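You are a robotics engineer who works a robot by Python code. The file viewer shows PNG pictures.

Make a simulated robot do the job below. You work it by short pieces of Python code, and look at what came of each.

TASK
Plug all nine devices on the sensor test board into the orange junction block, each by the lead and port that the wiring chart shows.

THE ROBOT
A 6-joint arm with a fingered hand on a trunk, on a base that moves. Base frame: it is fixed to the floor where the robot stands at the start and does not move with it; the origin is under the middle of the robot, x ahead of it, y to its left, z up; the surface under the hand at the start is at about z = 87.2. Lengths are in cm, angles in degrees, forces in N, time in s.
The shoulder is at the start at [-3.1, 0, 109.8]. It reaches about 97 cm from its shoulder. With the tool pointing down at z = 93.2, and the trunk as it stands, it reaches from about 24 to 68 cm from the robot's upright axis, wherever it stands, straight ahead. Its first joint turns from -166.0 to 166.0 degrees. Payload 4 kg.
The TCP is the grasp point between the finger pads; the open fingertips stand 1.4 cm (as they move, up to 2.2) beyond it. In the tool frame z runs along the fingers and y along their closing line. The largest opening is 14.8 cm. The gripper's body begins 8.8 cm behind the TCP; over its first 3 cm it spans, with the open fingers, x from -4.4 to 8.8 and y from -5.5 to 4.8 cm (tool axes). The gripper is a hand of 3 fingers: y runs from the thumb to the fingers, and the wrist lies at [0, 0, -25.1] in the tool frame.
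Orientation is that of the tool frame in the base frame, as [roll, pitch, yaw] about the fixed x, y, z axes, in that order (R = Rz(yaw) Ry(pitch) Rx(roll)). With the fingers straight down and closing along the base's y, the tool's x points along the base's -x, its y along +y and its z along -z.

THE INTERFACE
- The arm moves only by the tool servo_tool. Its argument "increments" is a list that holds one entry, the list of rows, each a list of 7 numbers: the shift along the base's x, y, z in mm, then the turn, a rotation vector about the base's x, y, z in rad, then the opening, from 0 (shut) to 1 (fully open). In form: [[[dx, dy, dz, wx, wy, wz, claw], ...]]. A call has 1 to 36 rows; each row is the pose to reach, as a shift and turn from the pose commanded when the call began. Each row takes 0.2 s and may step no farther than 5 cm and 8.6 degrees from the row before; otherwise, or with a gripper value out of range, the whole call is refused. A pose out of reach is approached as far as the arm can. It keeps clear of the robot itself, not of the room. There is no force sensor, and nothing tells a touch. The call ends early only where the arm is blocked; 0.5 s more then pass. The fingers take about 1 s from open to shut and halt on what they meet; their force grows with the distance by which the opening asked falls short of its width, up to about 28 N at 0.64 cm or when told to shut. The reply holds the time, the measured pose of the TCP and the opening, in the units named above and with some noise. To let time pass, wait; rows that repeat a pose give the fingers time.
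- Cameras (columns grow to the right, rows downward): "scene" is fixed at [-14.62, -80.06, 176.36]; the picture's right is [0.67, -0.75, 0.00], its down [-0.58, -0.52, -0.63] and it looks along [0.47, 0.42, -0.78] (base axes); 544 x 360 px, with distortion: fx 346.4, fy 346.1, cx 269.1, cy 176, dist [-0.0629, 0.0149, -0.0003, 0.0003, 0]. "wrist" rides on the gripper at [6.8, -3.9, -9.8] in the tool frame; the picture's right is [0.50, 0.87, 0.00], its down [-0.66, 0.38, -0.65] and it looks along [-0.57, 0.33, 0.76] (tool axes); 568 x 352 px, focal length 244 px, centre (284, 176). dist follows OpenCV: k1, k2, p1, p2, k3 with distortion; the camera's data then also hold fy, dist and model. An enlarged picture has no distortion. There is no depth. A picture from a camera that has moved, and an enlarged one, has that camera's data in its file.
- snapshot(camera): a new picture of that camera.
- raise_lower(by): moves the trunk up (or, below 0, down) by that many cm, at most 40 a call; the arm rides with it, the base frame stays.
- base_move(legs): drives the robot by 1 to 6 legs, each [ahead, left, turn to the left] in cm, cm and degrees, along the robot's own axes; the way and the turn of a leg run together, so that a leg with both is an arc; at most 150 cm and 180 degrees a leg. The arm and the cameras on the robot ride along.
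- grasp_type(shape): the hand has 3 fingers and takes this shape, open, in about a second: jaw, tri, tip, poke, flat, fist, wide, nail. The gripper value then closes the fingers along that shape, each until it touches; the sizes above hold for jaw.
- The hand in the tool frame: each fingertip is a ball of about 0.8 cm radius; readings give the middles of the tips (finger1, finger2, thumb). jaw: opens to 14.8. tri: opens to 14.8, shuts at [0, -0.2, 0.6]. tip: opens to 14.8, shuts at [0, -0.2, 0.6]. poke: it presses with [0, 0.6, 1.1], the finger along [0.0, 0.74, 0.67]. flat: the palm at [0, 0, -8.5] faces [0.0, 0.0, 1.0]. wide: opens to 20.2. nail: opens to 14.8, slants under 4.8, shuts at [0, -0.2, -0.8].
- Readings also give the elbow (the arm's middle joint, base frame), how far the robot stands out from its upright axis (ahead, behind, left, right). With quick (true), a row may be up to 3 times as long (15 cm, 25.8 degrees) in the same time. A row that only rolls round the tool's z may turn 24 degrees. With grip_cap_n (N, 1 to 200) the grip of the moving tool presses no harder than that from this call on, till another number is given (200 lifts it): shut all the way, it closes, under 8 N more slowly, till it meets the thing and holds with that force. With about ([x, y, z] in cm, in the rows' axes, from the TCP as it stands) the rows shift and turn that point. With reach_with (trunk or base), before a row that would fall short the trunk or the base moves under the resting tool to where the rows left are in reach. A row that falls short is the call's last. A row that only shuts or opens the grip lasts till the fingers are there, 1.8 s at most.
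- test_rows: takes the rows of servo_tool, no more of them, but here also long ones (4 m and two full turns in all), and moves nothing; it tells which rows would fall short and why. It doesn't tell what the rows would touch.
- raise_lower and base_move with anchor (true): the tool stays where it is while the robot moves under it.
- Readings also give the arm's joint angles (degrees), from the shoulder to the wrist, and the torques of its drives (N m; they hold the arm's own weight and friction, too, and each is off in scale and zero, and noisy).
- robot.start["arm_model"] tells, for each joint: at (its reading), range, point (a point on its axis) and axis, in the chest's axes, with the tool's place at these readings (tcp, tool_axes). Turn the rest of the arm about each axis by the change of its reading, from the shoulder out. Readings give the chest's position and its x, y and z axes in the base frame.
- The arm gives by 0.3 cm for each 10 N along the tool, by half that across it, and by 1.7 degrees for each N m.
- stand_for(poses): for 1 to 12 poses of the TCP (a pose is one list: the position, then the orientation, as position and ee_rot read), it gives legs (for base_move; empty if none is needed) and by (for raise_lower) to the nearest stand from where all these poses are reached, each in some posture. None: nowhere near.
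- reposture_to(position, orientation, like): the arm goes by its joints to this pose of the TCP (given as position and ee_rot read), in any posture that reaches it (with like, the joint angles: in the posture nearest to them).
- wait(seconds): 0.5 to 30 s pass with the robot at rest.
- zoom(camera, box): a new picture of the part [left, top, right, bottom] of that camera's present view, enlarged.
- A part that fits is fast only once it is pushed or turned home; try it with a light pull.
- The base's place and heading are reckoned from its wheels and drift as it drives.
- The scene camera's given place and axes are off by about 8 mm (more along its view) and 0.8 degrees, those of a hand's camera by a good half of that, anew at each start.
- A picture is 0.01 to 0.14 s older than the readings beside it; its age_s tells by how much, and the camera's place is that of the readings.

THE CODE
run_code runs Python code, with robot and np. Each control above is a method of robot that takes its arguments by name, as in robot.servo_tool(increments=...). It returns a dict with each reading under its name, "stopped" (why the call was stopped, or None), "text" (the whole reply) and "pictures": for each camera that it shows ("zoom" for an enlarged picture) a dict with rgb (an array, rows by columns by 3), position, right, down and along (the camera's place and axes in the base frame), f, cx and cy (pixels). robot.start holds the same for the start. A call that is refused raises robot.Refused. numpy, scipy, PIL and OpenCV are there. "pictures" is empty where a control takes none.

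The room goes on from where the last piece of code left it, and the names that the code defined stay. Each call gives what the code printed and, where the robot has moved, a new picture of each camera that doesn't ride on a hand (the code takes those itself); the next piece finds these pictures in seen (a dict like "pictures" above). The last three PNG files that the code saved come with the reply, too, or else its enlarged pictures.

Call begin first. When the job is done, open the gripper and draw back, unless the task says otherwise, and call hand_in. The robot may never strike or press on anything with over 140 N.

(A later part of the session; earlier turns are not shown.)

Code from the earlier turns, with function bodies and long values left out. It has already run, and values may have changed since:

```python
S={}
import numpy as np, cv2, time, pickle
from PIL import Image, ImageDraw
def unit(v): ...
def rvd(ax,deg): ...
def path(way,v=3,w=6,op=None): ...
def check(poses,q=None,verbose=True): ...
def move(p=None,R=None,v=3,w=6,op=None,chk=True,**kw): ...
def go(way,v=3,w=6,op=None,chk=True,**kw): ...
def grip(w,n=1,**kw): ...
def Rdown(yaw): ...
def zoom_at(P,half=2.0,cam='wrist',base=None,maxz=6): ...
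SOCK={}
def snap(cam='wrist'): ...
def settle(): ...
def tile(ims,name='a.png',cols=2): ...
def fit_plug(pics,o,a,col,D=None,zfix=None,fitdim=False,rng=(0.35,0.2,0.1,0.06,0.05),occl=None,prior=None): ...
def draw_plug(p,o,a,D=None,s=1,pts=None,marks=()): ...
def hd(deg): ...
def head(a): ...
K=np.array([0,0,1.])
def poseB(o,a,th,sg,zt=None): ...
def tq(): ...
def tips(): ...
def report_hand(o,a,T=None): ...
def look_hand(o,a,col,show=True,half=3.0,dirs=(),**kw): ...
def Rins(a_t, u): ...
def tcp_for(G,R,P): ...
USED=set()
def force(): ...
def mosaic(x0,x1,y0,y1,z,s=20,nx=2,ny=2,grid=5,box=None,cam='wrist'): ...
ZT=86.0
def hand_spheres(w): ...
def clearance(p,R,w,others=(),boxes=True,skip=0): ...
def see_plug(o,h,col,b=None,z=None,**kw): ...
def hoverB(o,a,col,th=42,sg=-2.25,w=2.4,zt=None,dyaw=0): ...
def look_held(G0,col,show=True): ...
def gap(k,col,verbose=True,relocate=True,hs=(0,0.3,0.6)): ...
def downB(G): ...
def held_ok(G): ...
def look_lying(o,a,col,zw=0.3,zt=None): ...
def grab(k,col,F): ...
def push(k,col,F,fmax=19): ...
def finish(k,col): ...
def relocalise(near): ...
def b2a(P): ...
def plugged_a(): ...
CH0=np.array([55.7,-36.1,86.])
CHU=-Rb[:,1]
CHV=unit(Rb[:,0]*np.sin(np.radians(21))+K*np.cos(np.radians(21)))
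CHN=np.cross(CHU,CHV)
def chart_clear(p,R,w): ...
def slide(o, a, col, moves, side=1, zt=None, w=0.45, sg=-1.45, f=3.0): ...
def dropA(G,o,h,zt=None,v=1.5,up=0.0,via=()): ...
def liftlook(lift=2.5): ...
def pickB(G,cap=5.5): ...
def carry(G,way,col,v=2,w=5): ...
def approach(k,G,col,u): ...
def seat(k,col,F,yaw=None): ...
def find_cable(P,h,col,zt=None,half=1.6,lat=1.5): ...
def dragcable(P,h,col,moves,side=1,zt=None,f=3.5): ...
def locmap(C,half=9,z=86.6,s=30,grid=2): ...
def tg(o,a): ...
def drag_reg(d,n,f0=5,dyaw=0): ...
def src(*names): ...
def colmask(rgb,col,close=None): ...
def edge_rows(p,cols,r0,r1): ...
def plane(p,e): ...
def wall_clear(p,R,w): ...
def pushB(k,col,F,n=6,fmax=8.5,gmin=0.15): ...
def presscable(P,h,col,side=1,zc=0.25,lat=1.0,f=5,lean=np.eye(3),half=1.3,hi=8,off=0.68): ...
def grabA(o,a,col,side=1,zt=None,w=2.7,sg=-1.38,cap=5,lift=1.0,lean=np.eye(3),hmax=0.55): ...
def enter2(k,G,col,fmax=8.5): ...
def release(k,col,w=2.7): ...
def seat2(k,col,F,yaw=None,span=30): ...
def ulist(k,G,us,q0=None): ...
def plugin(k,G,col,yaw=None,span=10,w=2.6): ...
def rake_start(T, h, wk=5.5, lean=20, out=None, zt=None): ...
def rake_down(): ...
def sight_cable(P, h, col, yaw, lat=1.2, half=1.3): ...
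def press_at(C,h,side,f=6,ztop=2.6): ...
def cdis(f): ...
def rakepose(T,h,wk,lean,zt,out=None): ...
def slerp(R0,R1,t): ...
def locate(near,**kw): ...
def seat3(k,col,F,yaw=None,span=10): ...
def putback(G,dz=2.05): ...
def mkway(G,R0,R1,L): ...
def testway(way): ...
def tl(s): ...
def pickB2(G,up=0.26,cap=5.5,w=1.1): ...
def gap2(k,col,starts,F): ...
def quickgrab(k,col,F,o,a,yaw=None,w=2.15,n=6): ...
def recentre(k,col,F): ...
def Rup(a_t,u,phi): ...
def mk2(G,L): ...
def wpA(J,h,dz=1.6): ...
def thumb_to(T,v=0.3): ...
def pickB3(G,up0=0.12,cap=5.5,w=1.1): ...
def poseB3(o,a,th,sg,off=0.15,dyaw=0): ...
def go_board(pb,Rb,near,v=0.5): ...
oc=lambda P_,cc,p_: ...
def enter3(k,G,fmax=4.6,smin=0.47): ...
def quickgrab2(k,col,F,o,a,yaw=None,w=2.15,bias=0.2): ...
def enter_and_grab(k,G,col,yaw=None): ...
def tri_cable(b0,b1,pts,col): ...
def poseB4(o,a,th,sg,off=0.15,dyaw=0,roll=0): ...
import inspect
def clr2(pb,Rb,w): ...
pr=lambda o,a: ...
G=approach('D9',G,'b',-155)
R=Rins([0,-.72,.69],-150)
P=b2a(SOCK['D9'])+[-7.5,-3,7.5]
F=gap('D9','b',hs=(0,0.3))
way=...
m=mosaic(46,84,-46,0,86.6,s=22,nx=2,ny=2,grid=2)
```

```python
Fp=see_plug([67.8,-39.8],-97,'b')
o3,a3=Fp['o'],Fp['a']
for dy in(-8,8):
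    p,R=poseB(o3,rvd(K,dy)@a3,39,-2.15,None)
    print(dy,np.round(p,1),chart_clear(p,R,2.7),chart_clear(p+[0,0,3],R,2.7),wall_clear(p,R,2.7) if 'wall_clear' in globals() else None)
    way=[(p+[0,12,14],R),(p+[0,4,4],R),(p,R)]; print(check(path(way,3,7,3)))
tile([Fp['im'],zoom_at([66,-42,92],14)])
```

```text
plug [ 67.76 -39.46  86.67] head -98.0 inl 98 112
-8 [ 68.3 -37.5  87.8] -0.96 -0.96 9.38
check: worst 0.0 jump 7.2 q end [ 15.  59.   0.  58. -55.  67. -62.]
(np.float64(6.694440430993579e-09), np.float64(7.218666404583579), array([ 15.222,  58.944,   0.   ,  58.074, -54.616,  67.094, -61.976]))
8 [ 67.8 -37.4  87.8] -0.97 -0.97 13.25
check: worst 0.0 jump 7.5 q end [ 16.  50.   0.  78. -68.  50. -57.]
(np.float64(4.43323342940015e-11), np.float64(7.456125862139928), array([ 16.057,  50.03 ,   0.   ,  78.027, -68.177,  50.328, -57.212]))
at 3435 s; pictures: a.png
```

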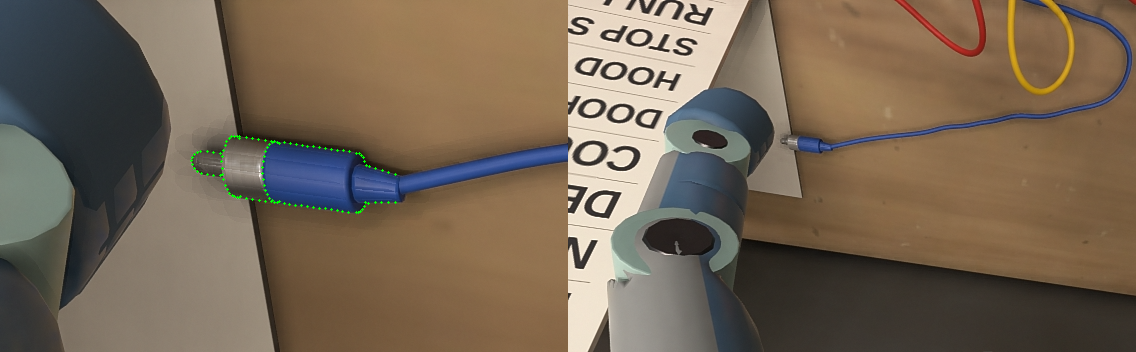

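```python
z_top=Fp['z']
p,R=poseB(o3,rvd(K,-8)@a3,39,-2.15,None)
way=[(np.array([68,-24,104.]),R),(p+[0.8,6,7],R)]
print([ (chart_clear(p_,R_,5),wall_clear(p_,R_,5)) for p_,R_ in way]); print(check(path(way,3,7,5)))
go(way,v=3,w=6,op=5); settle()
b=snap(); z=zoom_at(o3-1.4*a3,3.5,base=b); tile([b,z,zoom_at([64,-36,95],22,'scene')])
```

```text
[(11.13, 11.96), (3.99, 9.6)]
check: worst 0.0 jump 7.2 q end [ 10.  51.   0.  62. -52.  73. -63.]
(np.float64(1.104065361011099e-09), np.float64(7.236166189216433), array([ 10.183,  50.932,   0.   ,  61.862, -52.25 ,  73.28 , -62.686]))
at 3439 s; pictures: scene, a.png
```

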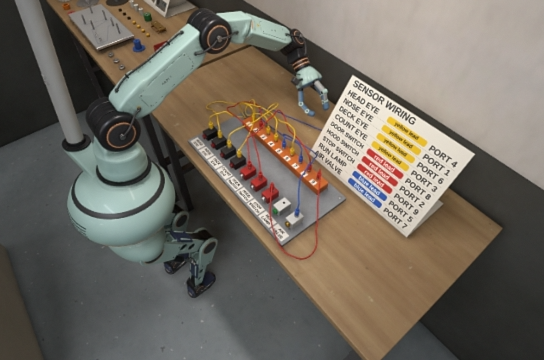

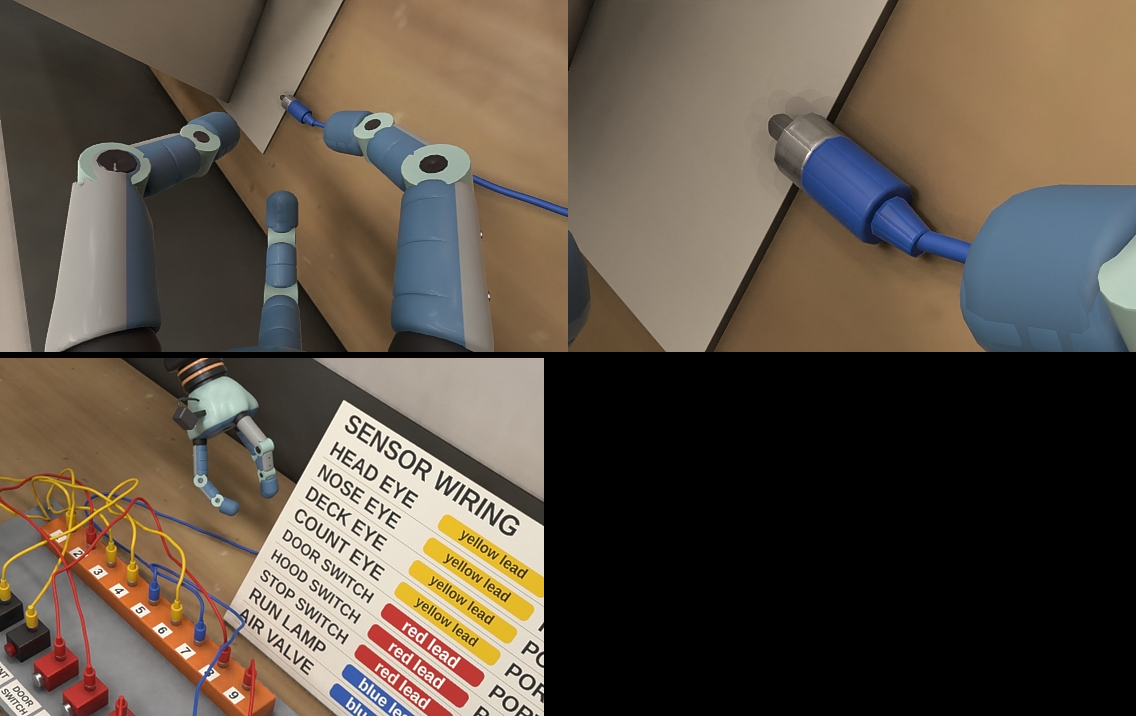

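```python
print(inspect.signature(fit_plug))
rs=[]
for dz,az in[(0,0),(0.2,0.1),(0.35,0.15),(0.3,0.05)]:
    a_=unit(a3+[0,0,az]); o_=o3+[0,0,dz]
    try: r_=fit_plug([z_top,z],o_,a_,'b')
    except Exception as e: print('err',e); break
    rs.append(r_); print(np.round(r_['o'],2),round(head(r_['a']),1),round(r_['a'][2],3),r_['nin'],r_['nall'])
F2=max(rs,key=lambda r:r['nin'])
def chart_d(p,R,w):
    H=hand_spheres(w); P=p+H[:,:3]@R.T+S['boff']-CH0
    u=P@CHU; v=P@CHV; n=P@CHN; d1=np.sqrt(np.maximum(np.maximum(-u,u-43.5),0)**2+np.maximum(np.maximum(-v,v-32.5),0)**2+n**2)
    return round(float((d1-H[:,3]).min()),2), round(float((u+H[:,3]).max()),2)
pq,Rq=poseB4(F2['o'],F2['a'],40,-2.15,off=0.2,dyaw=-8,roll=0)
print(np.round(pq,2),chart_d(pq,Rq,2.7),clr2(pq,Rq,2.7)['tab'],clr2(pq,Rq,1.1)['tab'], 'flat ref',clr2(p,R,2.7)['tab'],clr2(p,R,1.1)['tab'])
tile([draw_plug(z_top,F2['o'],F2['a']),draw_plug(z,F2['o'],F2['a'])])
```

```text
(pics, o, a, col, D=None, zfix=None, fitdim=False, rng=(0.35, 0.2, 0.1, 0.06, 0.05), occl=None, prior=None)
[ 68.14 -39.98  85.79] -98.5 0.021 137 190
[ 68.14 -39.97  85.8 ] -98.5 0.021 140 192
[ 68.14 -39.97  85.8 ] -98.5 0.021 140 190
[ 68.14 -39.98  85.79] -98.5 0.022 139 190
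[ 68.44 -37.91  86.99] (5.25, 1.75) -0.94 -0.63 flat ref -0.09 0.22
at 3439 s; pictures: a.png
```

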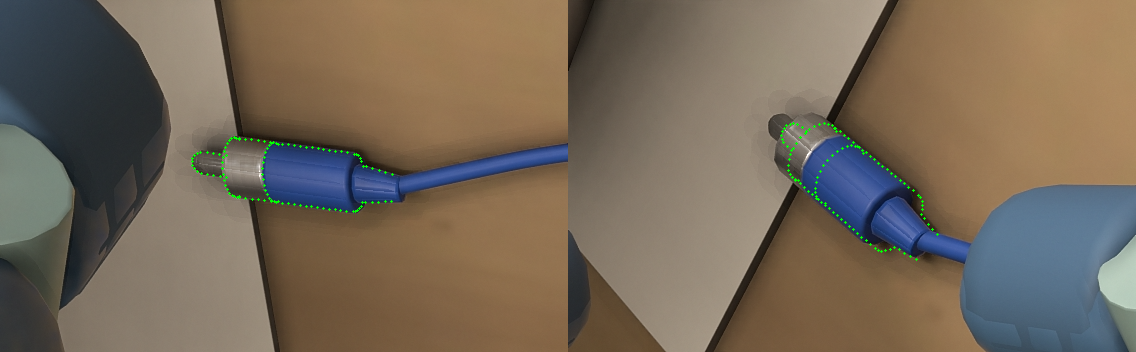

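```python
def look_p(o,a,col='b',zw=0.4,aw=0.0,az=0.0,zr=None):
    R,p=S['R'].copy(),S['p'].copy(); up=R.T@K; zr=ZT+0.68 if zr is None else zr
    def pr(oo,aa): return [(aa@up-az)*aw,((p+R@(oo-2.3*aa))[2]-zr)*zw]
    at=R.T@a
    G=look_hand(R.T@(o-p),at,col,show=False,prior=pr,dirs=[rvd(up,6)@at,rvd(up,-6)@at,unit(at+0.1*up)])
    G['wo']=p+R@G['o']; G['wa']=R@G['a']
    print('lying',np.round(G['wo'],2),'head',round(head(G['wa']),1),'az',round(G['wa'][2],3),'rear z',round((G['wo']-2.3*G['wa'])[2],2),'inl',G['nin'],G['nall']); return G
G1=look_p(o3+[0,0,0.2],unit(a3+[0,0,0.08]))
p,R=poseB(G1['wo']*[1,1,0]+[0,0,ZT+0.68],rvd(K,-8)@hd(head(G1['wa'])),39,-2.15,None)
S['tq0']=tq()
move(p+[0.2,1.5,3.5],R,v=1,op=2.7); settle(); print(chart_d(S['p'],S['R'],2.7),np.round(force(),1))
G2=look_p(G1['wo'],G1['wa'])
tile([G1['im'],G2['im'],snap()])
```

```text
lying [ 67.96 -39.68  86.64] head -98.3 az 0.001 rear z 86.64 inl 101 109
(7.02, -0.3) [-0.2  0.2 -0.4]
lying [ 67.93 -39.64  86.7 ] head -98.3 az 0.004 rear z 86.69 inl 57 63
at 3441 s; pictures: scene, a.png
```

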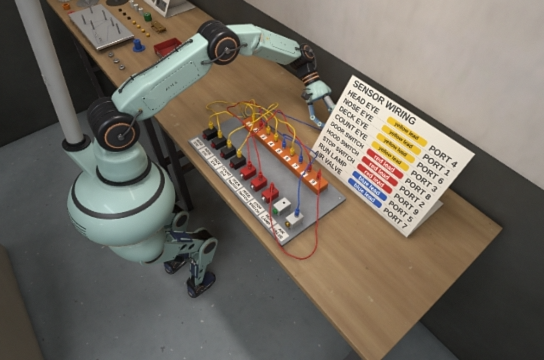

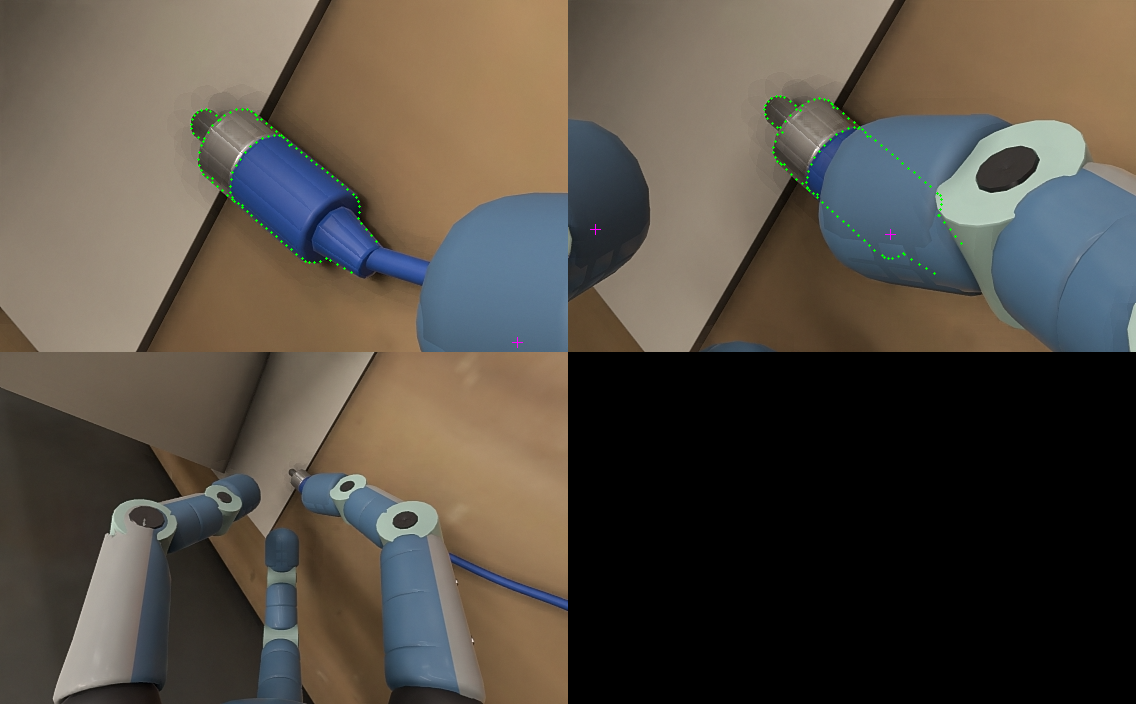

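```python
o4=G1['wo'].copy(); o4[2]=ZT+0.68; a4=hd(head(G1['wa']))
p,R=poseB(o4,rvd(K,-8)@a4,39,-2.15,None); print([chart_d(p+[0,0,h],R,2.7) for h in(0,2.4,6)])
G=hoverB(o4,a4,'b',th=39,sg=-2.15,dyaw=-8,w=2.7)
tile([G['im'],snap()])
```

```text
[(5.36, 1.52), (5.25, 1.52), (5.26, 1.52)]
lying [ 67.87 -39.67  86.68] head -97.8 az -0.0 inl 34 39
Traceback (most recent call last):
  File "code424", line 3, in <module>
    G=hoverB(o4,a4,'b',th=39,sg=-2.15,dyaw=-8,w=2.7)
  File "code74", line 6, in look_lying
    tile([G['im'],G['b']]); raise RuntimeError('poor fit of the lying plug')
                            ^^^^^^^^^^^^^^^^^^^^^^^^^^^^^^^^^^^^^^^^^^^^^^^^
RuntimeError: poor fit of the lying plug
at 3443 s; pictures: scene, a.png
```

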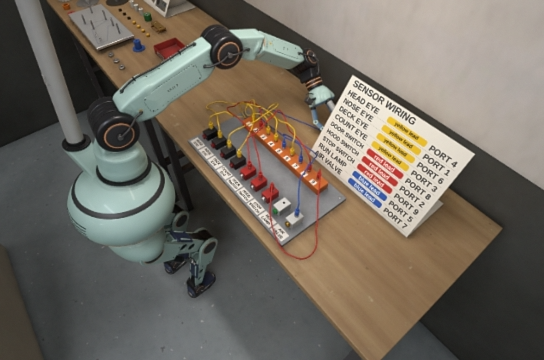

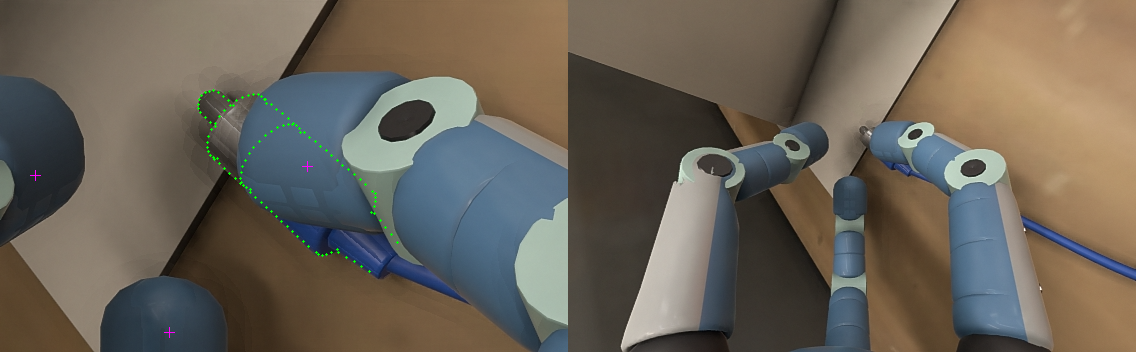

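```python
move(p+[0,0,1.1],R,v=0.6); settle()
G=look_p(o4,a4,aw=2)
print(np.round(force(),1)); tile([G['im'],snap()])
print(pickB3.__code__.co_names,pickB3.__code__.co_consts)
```

```text
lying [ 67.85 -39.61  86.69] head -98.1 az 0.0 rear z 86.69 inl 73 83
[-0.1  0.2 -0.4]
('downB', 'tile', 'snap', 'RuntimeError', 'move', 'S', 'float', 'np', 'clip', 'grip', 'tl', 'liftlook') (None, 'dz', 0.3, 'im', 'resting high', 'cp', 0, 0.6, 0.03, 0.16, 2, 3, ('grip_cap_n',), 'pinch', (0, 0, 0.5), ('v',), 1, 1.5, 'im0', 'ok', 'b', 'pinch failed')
at 3444 s; pictures: scene, a.png
```

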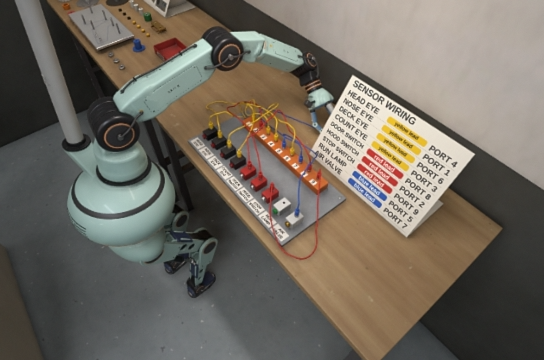

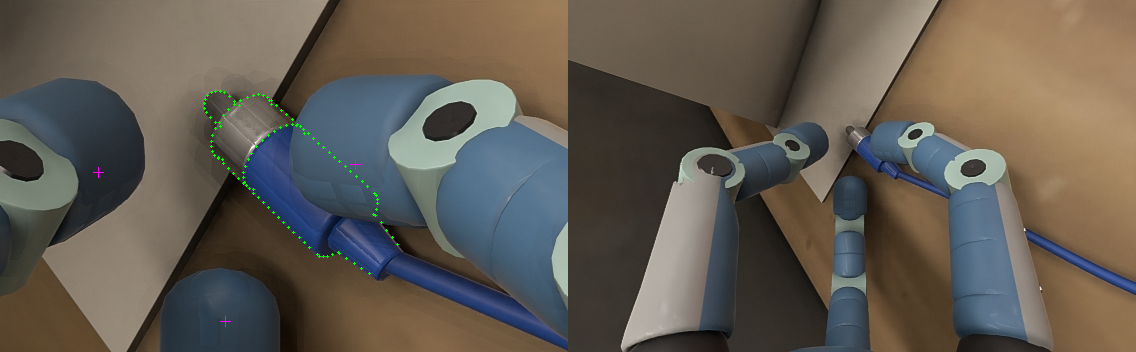

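```python
G=pickB3(G)
print(S['r']['grip_width'],tips().ravel()); tile([G['im'],G['b']])
```

```text
lying [ 67.91 -39.6   86.7 ] head -98.9 az 0.0 inl 82 99
touch True rel [ 0.02 -0.07 -0.05] dz 0.08 [0.  0.  3.3]
pinch    1.56 [ 1.28  0.69  0.52 -1.42  0.63  0.54  0.04 -1.16  0.34]
   up 1.42 [ 1.31  0.5   0.49 -1.28  0.47  0.51  0.03 -0.86  0.4 ]
inl 41 42 spread 0.06 plug o [-0.277 -0.612  2.308] a [-0.138 -0.623  0.77 ] tilt 39.6 | tips s [-2.312 -1.92  -1.358] dist [1.31  1.312 1.398]
   held: s -2.12 off 0.28 colour 1.00
1.42 [ 1.31  0.5   0.49 -1.28  0.47  0.51  0.03 -0.86  0.4 ]
at 3459 s; pictures: scene, a.png
```

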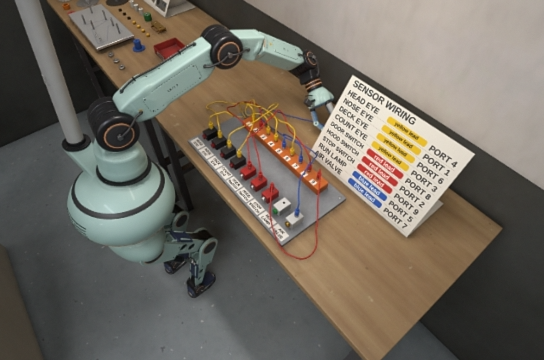

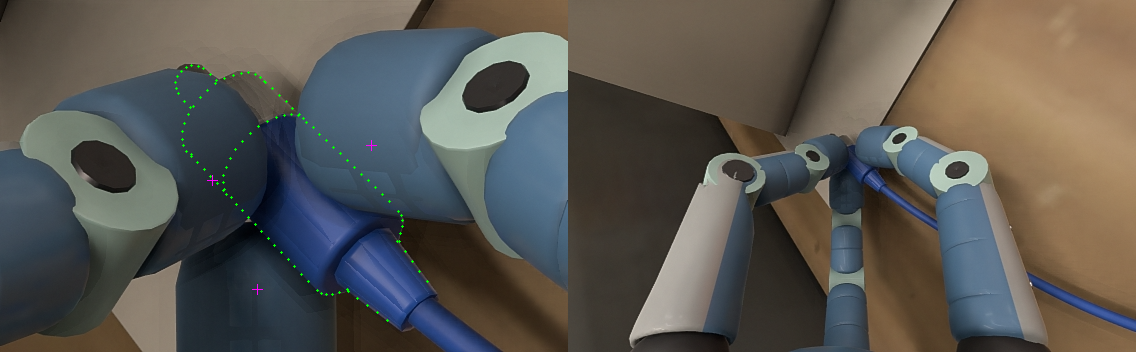

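```python
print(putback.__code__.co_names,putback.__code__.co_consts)
move(S['cp']+[0.8,4.0,0],None,v=0.8); settle(); G=look_held(G,'b'); held_ok(G)
G=putback(G)
tile([G['im'],snap()])
```

```text
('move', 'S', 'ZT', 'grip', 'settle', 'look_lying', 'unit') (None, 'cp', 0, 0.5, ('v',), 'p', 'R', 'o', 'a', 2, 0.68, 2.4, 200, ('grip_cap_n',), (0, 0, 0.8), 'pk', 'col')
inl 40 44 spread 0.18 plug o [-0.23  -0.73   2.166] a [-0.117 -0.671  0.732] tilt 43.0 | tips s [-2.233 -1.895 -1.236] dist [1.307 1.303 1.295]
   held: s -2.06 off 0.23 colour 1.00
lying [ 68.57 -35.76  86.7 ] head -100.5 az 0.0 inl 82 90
at 3464 s; pictures: scene, a.png
```

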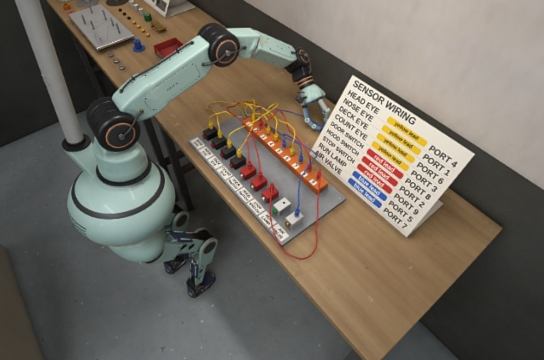

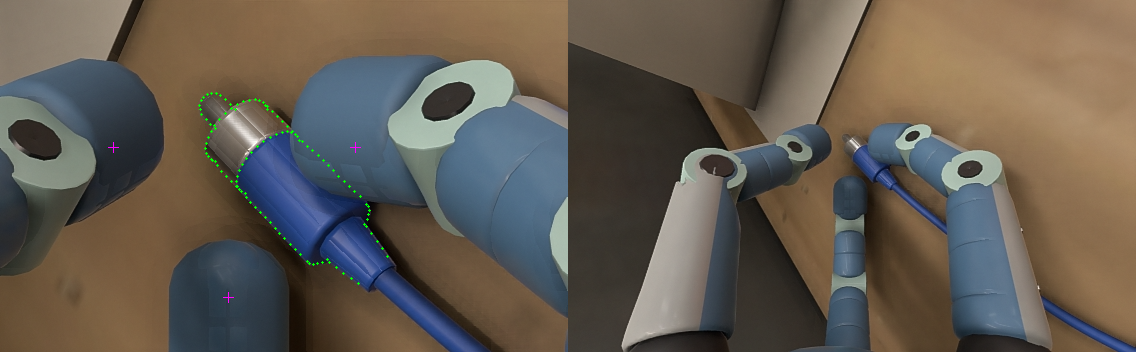

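```python
S['pk'].update(dyaw=9,w=2.4,th=39)
p,R=poseB(G['wo'],rvd(K,9)@G['wa'],39,-2.15,None); move(p+[0,0,1.2],R,v=0.5,w=4); settle()
G=look_lying(G['wo'],G['wa'],'b')
G=pickB3(G)
print(S['r']['grip_width'],tips().ravel()); tile([G['im'],G['b']])
```

```text
lying [ 68.63 -35.66  86.7 ] head -100.5 az -0.0 inl 77 85
lying [ 68.61 -35.6   86.7 ] head -99.9 az -0.01 inl 77 87
touch True rel [0.   0.04 0.03] dz -0.05 [ 0.4 -0.3  4.5]
pinch    1.42 [ 1.46  0.67  0.63 -1.22  0.62  0.47 -0.02 -1.4   0.42]
   up 1.42 [ 1.34  0.47  0.55 -1.24  0.47  0.52 -0.01 -1.02  0.38]
inl 59 59 spread 0.0 plug o [ 0.259 -0.816  2.269] a [ 0.098 -0.641  0.761] tilt 40.5 | tips s [-2.026 -2.303 -1.333] dist [1.292 1.287 1.381]
   held: s -2.16 off 0.13 colour 1.00
1.42 [ 1.34  0.47  0.55 -1.24  0.47  0.52 -0.01 -1.02  0.38]
at 3477 s; pictures: scene, a.png
```

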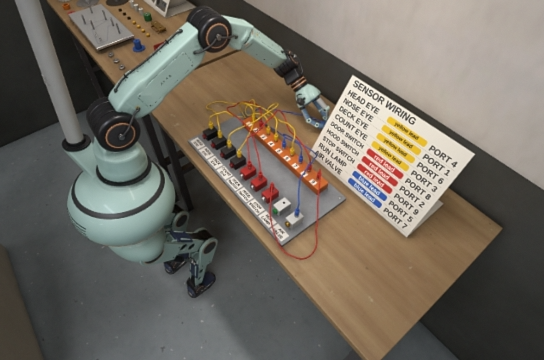

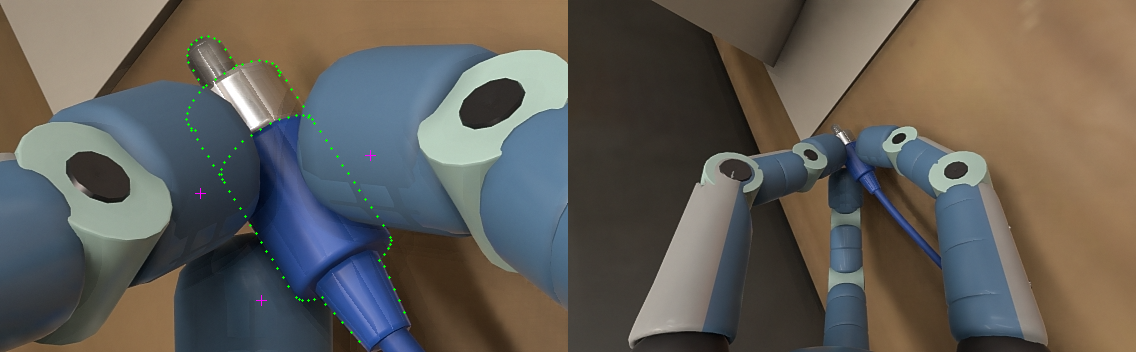

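```python
G=putback(G)
def trypinch(G,seq,dyaw,up=0.12,lat=0.0,th=39,sg=-2.15):
    S['pk'].update(dyaw=dyaw,w=2.4,th=th,sg=sg)
    p,R=poseB(G['wo'],rvd(K,dyaw)@G['wa'],th,sg,None); move(p+[0,0,1.1],R,v=0.5,w=4); settle()
    G=look_lying(G['wo'],G['wa'],'b'); G=downB(G)
    if G['dz']>0.3: raise RuntimeError('high')
    move(S['cp']+[0,0,float(np.clip(up-0.6*G['dz'],0.03,up+0.04))]+lat*S['cR'][:,0],None)
    for w_,n_,cap in seq: grip(w_,n_,grip_cap_n=cap); tl('w%.2f'%w_)
    return G
def reopen(G):
    grip(2.4,2,grip_cap_n=200); move(S['cp']+[0,0,0.9],None,v=0.5); settle(); return look_lying(G['wo'],G['wa'],'b')
G=trypinch(G,[(1.6,2,3),(1.15,2,3)],9)
```

```text
lying [ 68.77 -35.73  86.72] head -96.9 az -0.0 inl 79 89
lying [ 68.71 -35.79  86.69] head -97.1 az -0.0 inl 79 87
lying [ 68.73 -35.73  86.73] head -97.0 az -0.0 inl 81 89
touch True rel [-0.06  0.01 -0.25] dz 0.15 [0.2 1.  3. ]
w1.60    1.79 [ 1.29  0.68  0.56 -1.41  0.62  0.47 -0.05 -1.46  0.43]
w1.15    1.8 [ 1.29  0.68  0.56 -1.41  0.62  0.47 -0.05 -1.46  0.43]
at 3495 s; pictures: scene, 8055_zoom.png, 8059_zoom.png, 8065_zoom.png
```

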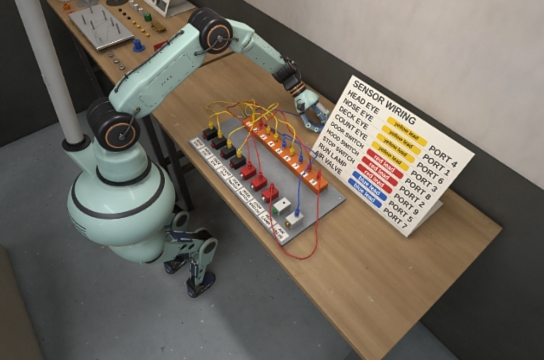

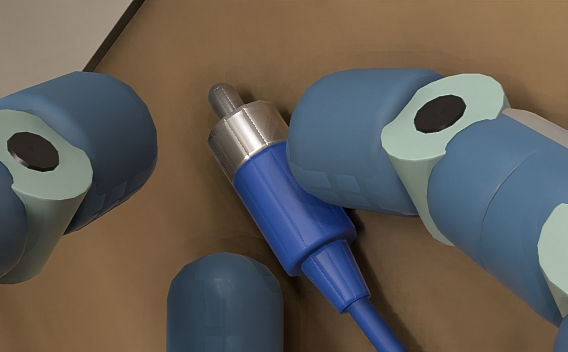

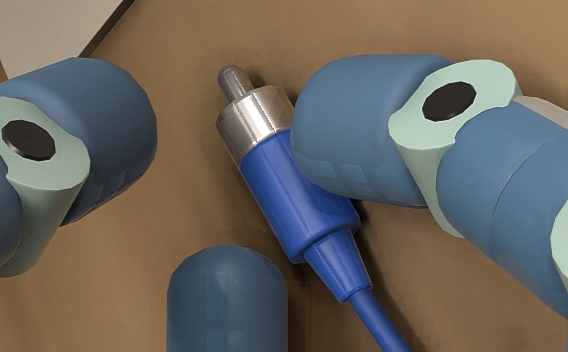

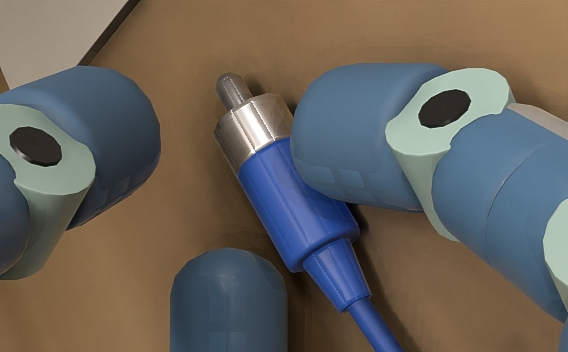

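```python
G=reopen(G)
for dy,up,lat in[(-10,0.25,0),(10,0.25,0),(0,0.25,0)]:
    print('---',dy,up,lat)
    G=trypinch(G,[(1.1,2,3)],dy,up=up,lat=lat)
    if S['r']['grip_width']<1.3: break
    G=reopen(G)
tile([snap()])
```

```text
lying [ 68.86 -35.88  86.67] head -95.0 az -0.0 inl 77 83
--- -10 0.25 0
lying [ 68.73 -35.7   86.66] head -94.5 az -0.0 inl 76 81
lying [ 68.82 -35.99  86.69] head -94.6 az 0.0 inl 77 90
touch True rel [ 0.18  0.03 -0.16] dz 0.08 [0.6 0.3 3.1]
w1.10    1.25 [ 1.21  0.6   0.64 -1.41  0.61  0.59  0.   -1.17  0.56]
at 3508 s; pictures: scene, a.png
```

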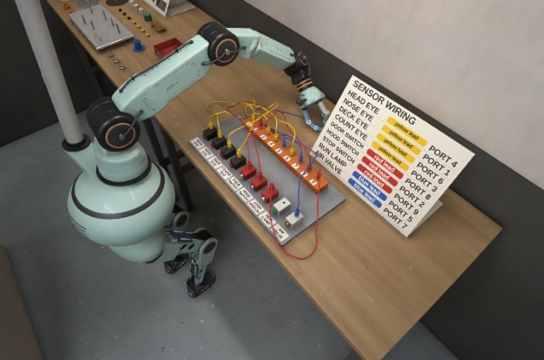

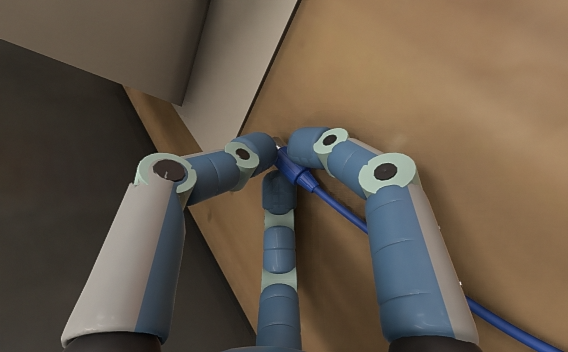

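```python
move(S['cp']+[0,0,0.5],None,v=0.5); tl('lifted'); grip(1.1,1,grip_cap_n=5.5); tl('regrip')
G=liftlook(1.5); tile([G['im'],G['b']])
```

```text
lifted   1.05 [ 1.42  0.78  0.66 -1.31  0.67  0.67  0.05 -1.27  0.65]
regrip   1.0 [ 1.3   0.71  0.69 -1.31  0.67  0.67  0.05 -1.27  0.65]
   up 1.12 [ 1.2   0.7   0.66 -1.27  0.76  0.62  0.05 -1.27  0.65]
inl 48 51 spread 0.03 plug o [-0.151 -0.557  2.397] a [-0.054 -0.692  0.72 ] tilt 43.9 | tips s [-2.193 -2.129 -0.775] dist [1.269 1.268 1.732]
   held: s -2.16 off 0.29 colour 1.00
at 3512 s; pictures: scene, a.png
```

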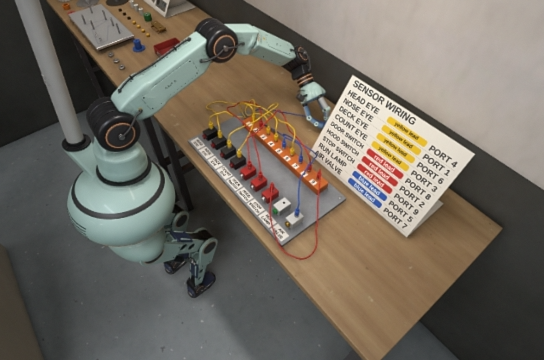

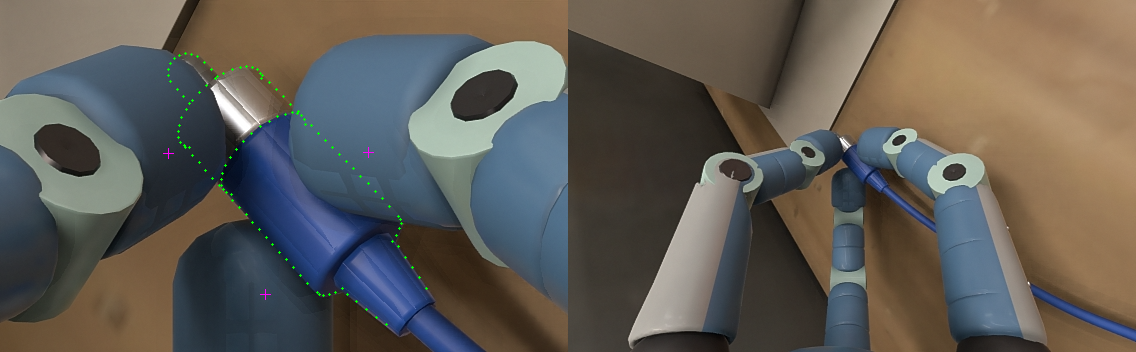

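```python
print(np.round(S['p']+S['R']@G['o'],2),head(S['R']@G['a']),np.round(S['R']@G['a'],2))
L=[([68,-32,94],-105,-5),([66,-29,100],-120,-5),([61,-29.5,103],-135,0),([53,-33,103],-143,0),([44,-38,101],-148,10),([36,-42,98],-150,25),([30,-45.5,96.5],-150,50),([31,-45,95],-150,72),([31.4,-44.6,93.8],-150,90)]
way=mk2(G,L)
for p,R in way:
    cl=clearance(p,R,1.1,plugged_a()); print(np.round(p,1),min(cl.values()),chart_clear(p,R,1.1),wall_clear(p,R,1.1))
print(check(path(way,2,5)))
for u in(-140,-150,-160,-170,-180):
    R=Rins(G['a'],u); p=tcp_for(G,R,b2a(SOCK['D8'])+[0,0,0.4]); cl=clearance(p,R,1.1,plugged_a()); cl2=clearance(p,R,2.6,plugged_a())
    print(u,sorted(cl.items(),key=lambda t:t[1])[:3],sorted(cl2.items(),key=lambda t:t[1])[:3])
```

```text
[ 68.32 -36.02  88.86] -101.66745923881756 [-0.2  -0.98  0.08]
[ 68.6 -29.9  95.1] 13.02 6.69 8.86
[ 67.1 -27.1 101.1] 15.87 9.24 5.93
[ 62.5 -28.  104.3] 14.66 7.7 6.9
[ 54.7 -31.7 104.3] 10.26 3.65 12.19
[ 45.6 -37.  102.6] 7.32 6.8 21.75
[ 37.2 -41.3 100. ] 6.33 14.81 33.39
[ 30.4 -45.3  98.9] 5.58 22.38 47.68
[ 30.5 -45.3  97.4] 4.27 22.94 49.03
[ 30.3 -45.3  95.9] 3.28 23.26 50.27
check: worst 0.0 jump 6.3 q end [  83.   42.    0.   90.   45.   81. -140.]
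(np.float64(7.574215517574775e-09), np.float64(6.344107751459916), array([  83.023,   41.735,    0.   ,   89.945,   45.228,   80.69 , -139.595]))
-140 [('blk', 0.43), ('pl7', 1.77), ('board', 3.38)] [('blk', 0.01), ('pl7', 1.75), ('board', 2.86)]
-150 [('blk', 0.43), ('pl7', 1.8), ('board', 3.38)] [('blk', -0.08), ('pl7', 1.96), ('board', 2.86)]
-160 [('blk', 0.43), ('pl7', 1.58), ('board', 3.38)] [('blk', -0.09), ('pl7', 1.56), ('board', 2.86)]
-170 [('blk', 0.43), ('pl7', 1.53), ('pl6', 3.22)] [('blk', -0.09), ('pl7', 1.34), ('pl6', 2.62)]
-180 [('blk', 0.43), ('pl7', 1.69), ('pl6', 2.92)] [('blk', -0.09), ('pl7', 1.36), ('pl6', 2.37)]
at 3512 s; pictures: none, as the robot has not moved
```

```python
G=carry(G,way[:3],'b',v=1.5,w=4)
tile([G['im'],G['b'],zoom_at([58,-26,95],20,'scene')])
```

```text
tilt 44 49 51   held: s -2.12 off 0.28 colour 1.00
  tilt 42 51 53   held: s -2.14 off 0.38 colour 1.00
  tilt 44 47 50   held: s -2.12 off 0.33 colour 1.00
at 3517 s; pictures: scene, a.png
```

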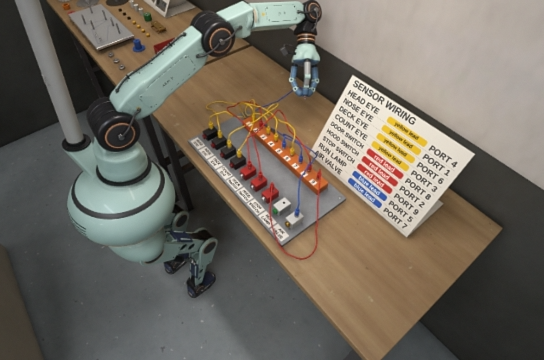

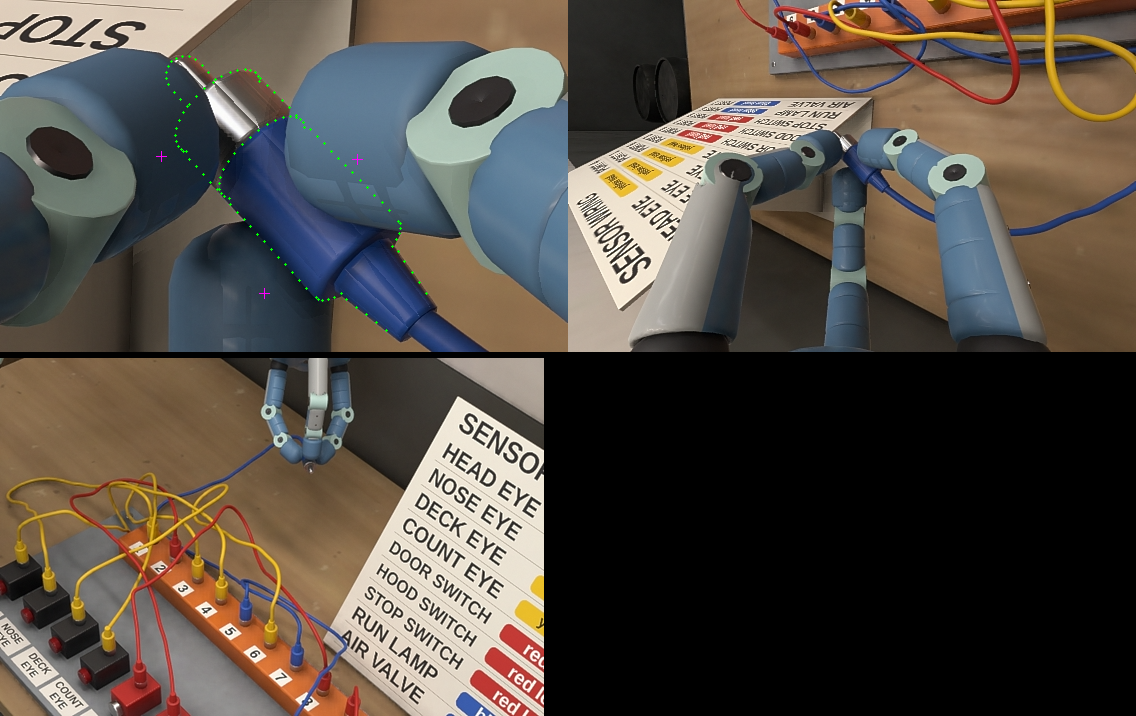

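```python
G=carry(G,way[3:4],'b',v=1.2,w=4); s1=zoom_at([56,-24,95],20,'scene'); b1=G['b']
G=carry(G,way[4:5],'b',v=1.2,w=4)
tile([G['im'],G['b'],s1,zoom_at([54,-26,95],20,'scene')])
```

```text
tilt 45 45 49   held: s -2.15 off 0.37 colour 1.00
  tilt 44 45 50   held: s -2.15 off 0.30 colour 1.00
at 3523 s; pictures: scene, a.png
```

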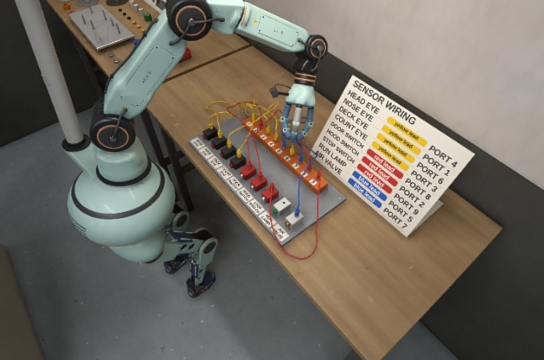

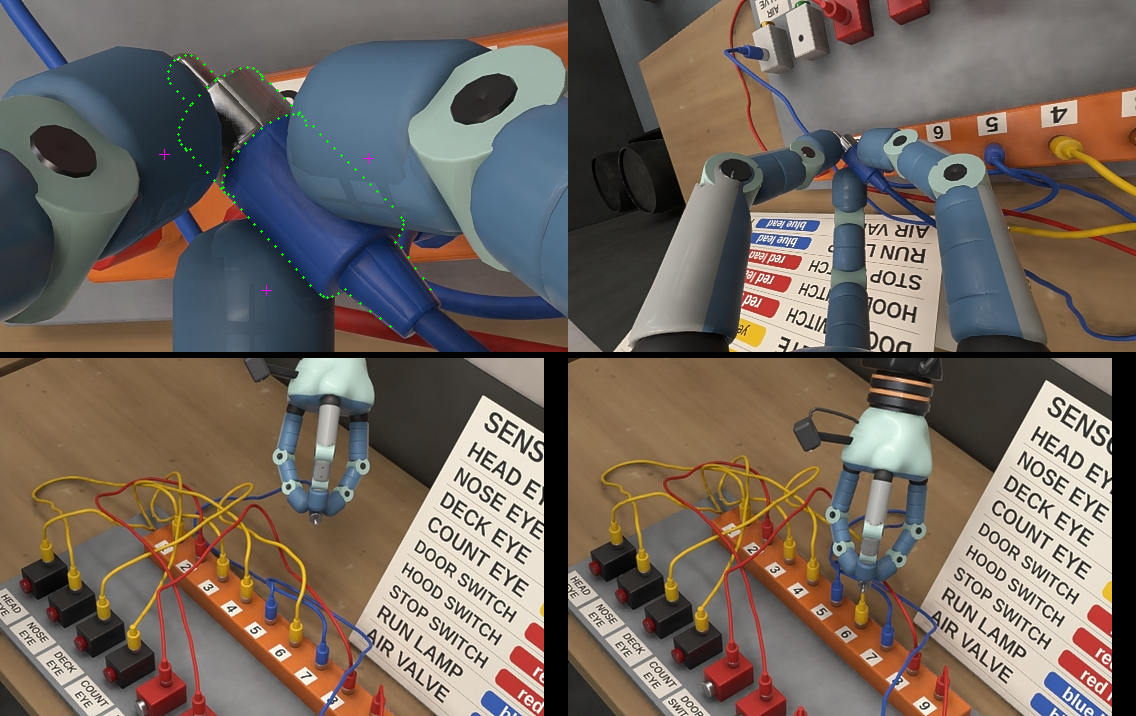

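```python
G=carry(G,way[5:6],'b',v=1.0,w=4)
tile([G['im'],G['b'],zoom_at([50,-30,95],20,'scene'),zoom_at([56,-24,93],10,'scene')])
```

```text
tilt 45 48 50   held: s -2.18 off 0.41 colour 1.00
at 3526 s; pictures: scene, a.png
```

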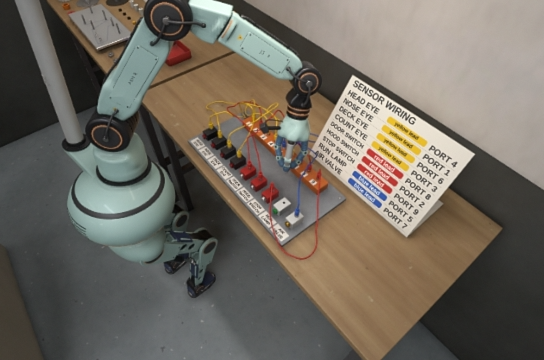

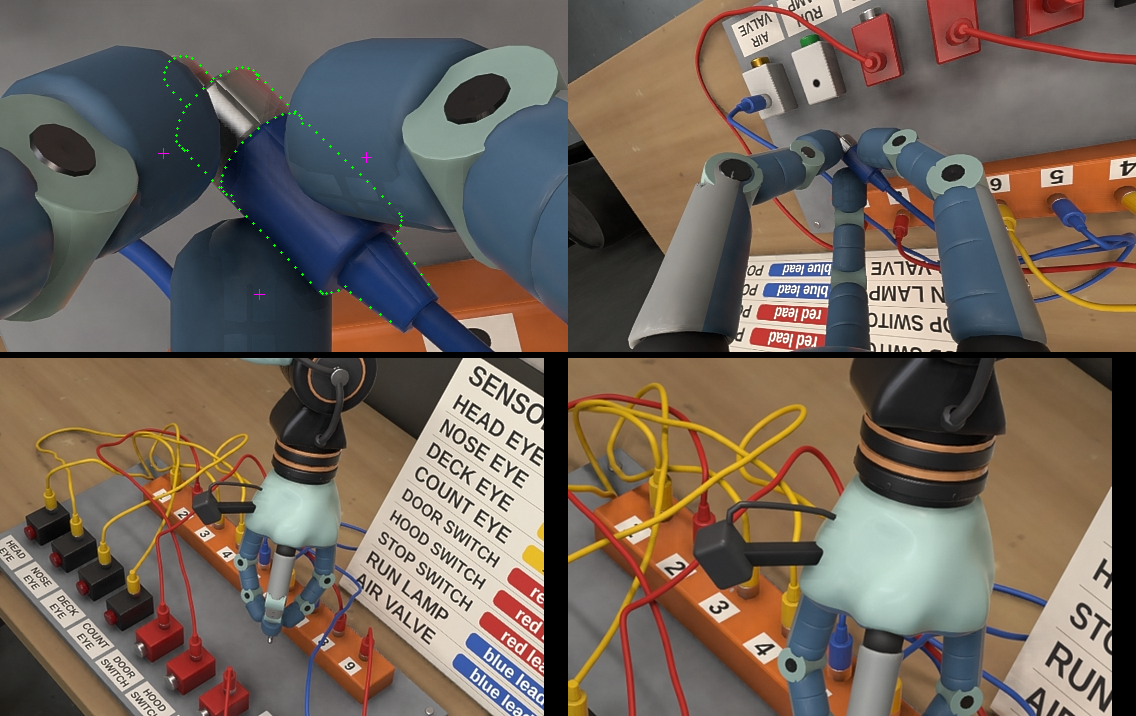

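```python
L=[([32,-44.3,97],-150,38)]
G=carry(G,mk2(G,L),'b',v=0.8,w=4)
tile([G['im'],G['b'],zoom_at([50,-30,95],20,'scene'),zoom_at([56,-32,93],12,base=snap())])
```

```text
tilt 47 47 49   held: s -2.15 off 0.40 colour 1.00
at 3528 s; pictures: scene, a.png
```

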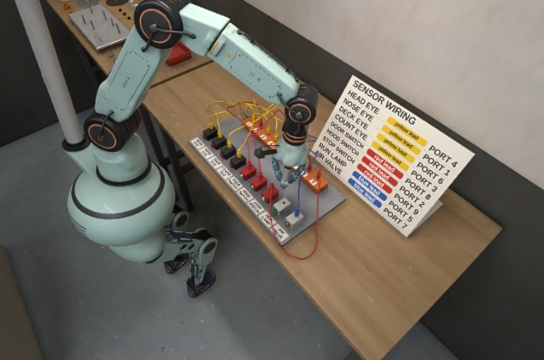

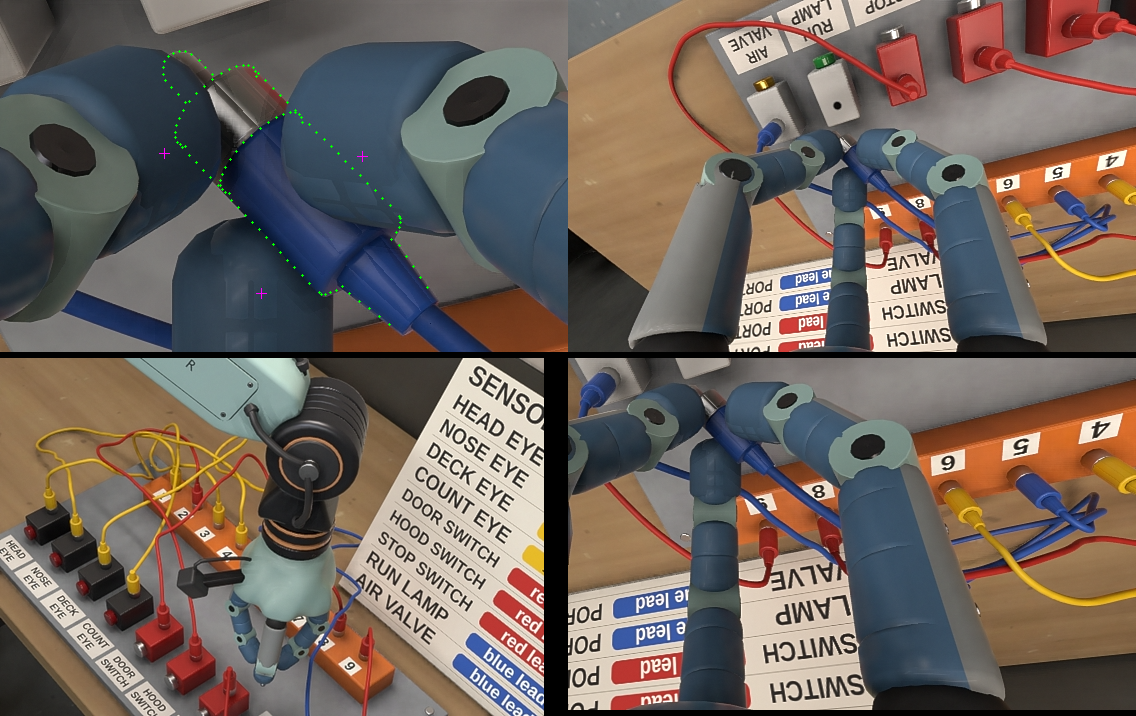

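```python
L=[([28.8,-46.2,96],-150,45),([30.5,-45.2,95],-150,68),([31.4,-44.7,93.6],-150,88)]
G=carry(G,mk2(G,L),'b',v=0.9,w=4.5)
print(S['r']['grip_width'],tips().ravel()); report_hand(G['o'],G['a'])
tile([G['im'],G['b'],zoom_at([50,-30,95],20,'scene')])
```

```text
tilt 47 49 52   held: s -2.18 off 0.53 colour 1.00
  tilt 48 48 51   held: s -2.15 off 0.53 colour 1.00
  tilt 48 45 51   held: s -2.16 off 0.55 colour 1.00
1.1 [ 1.09  0.67  0.63 -1.23  0.74  0.58  0.05 -1.27  0.65]
plug o [-0.134 -0.537  2.453] a [-0.032 -0.744  0.667] tilt 48.1 | tips s [-2.153 -2.165 -0.663] dist [1.281 1.285 1.839]
at 3534 s; pictures: scene, a.png
```

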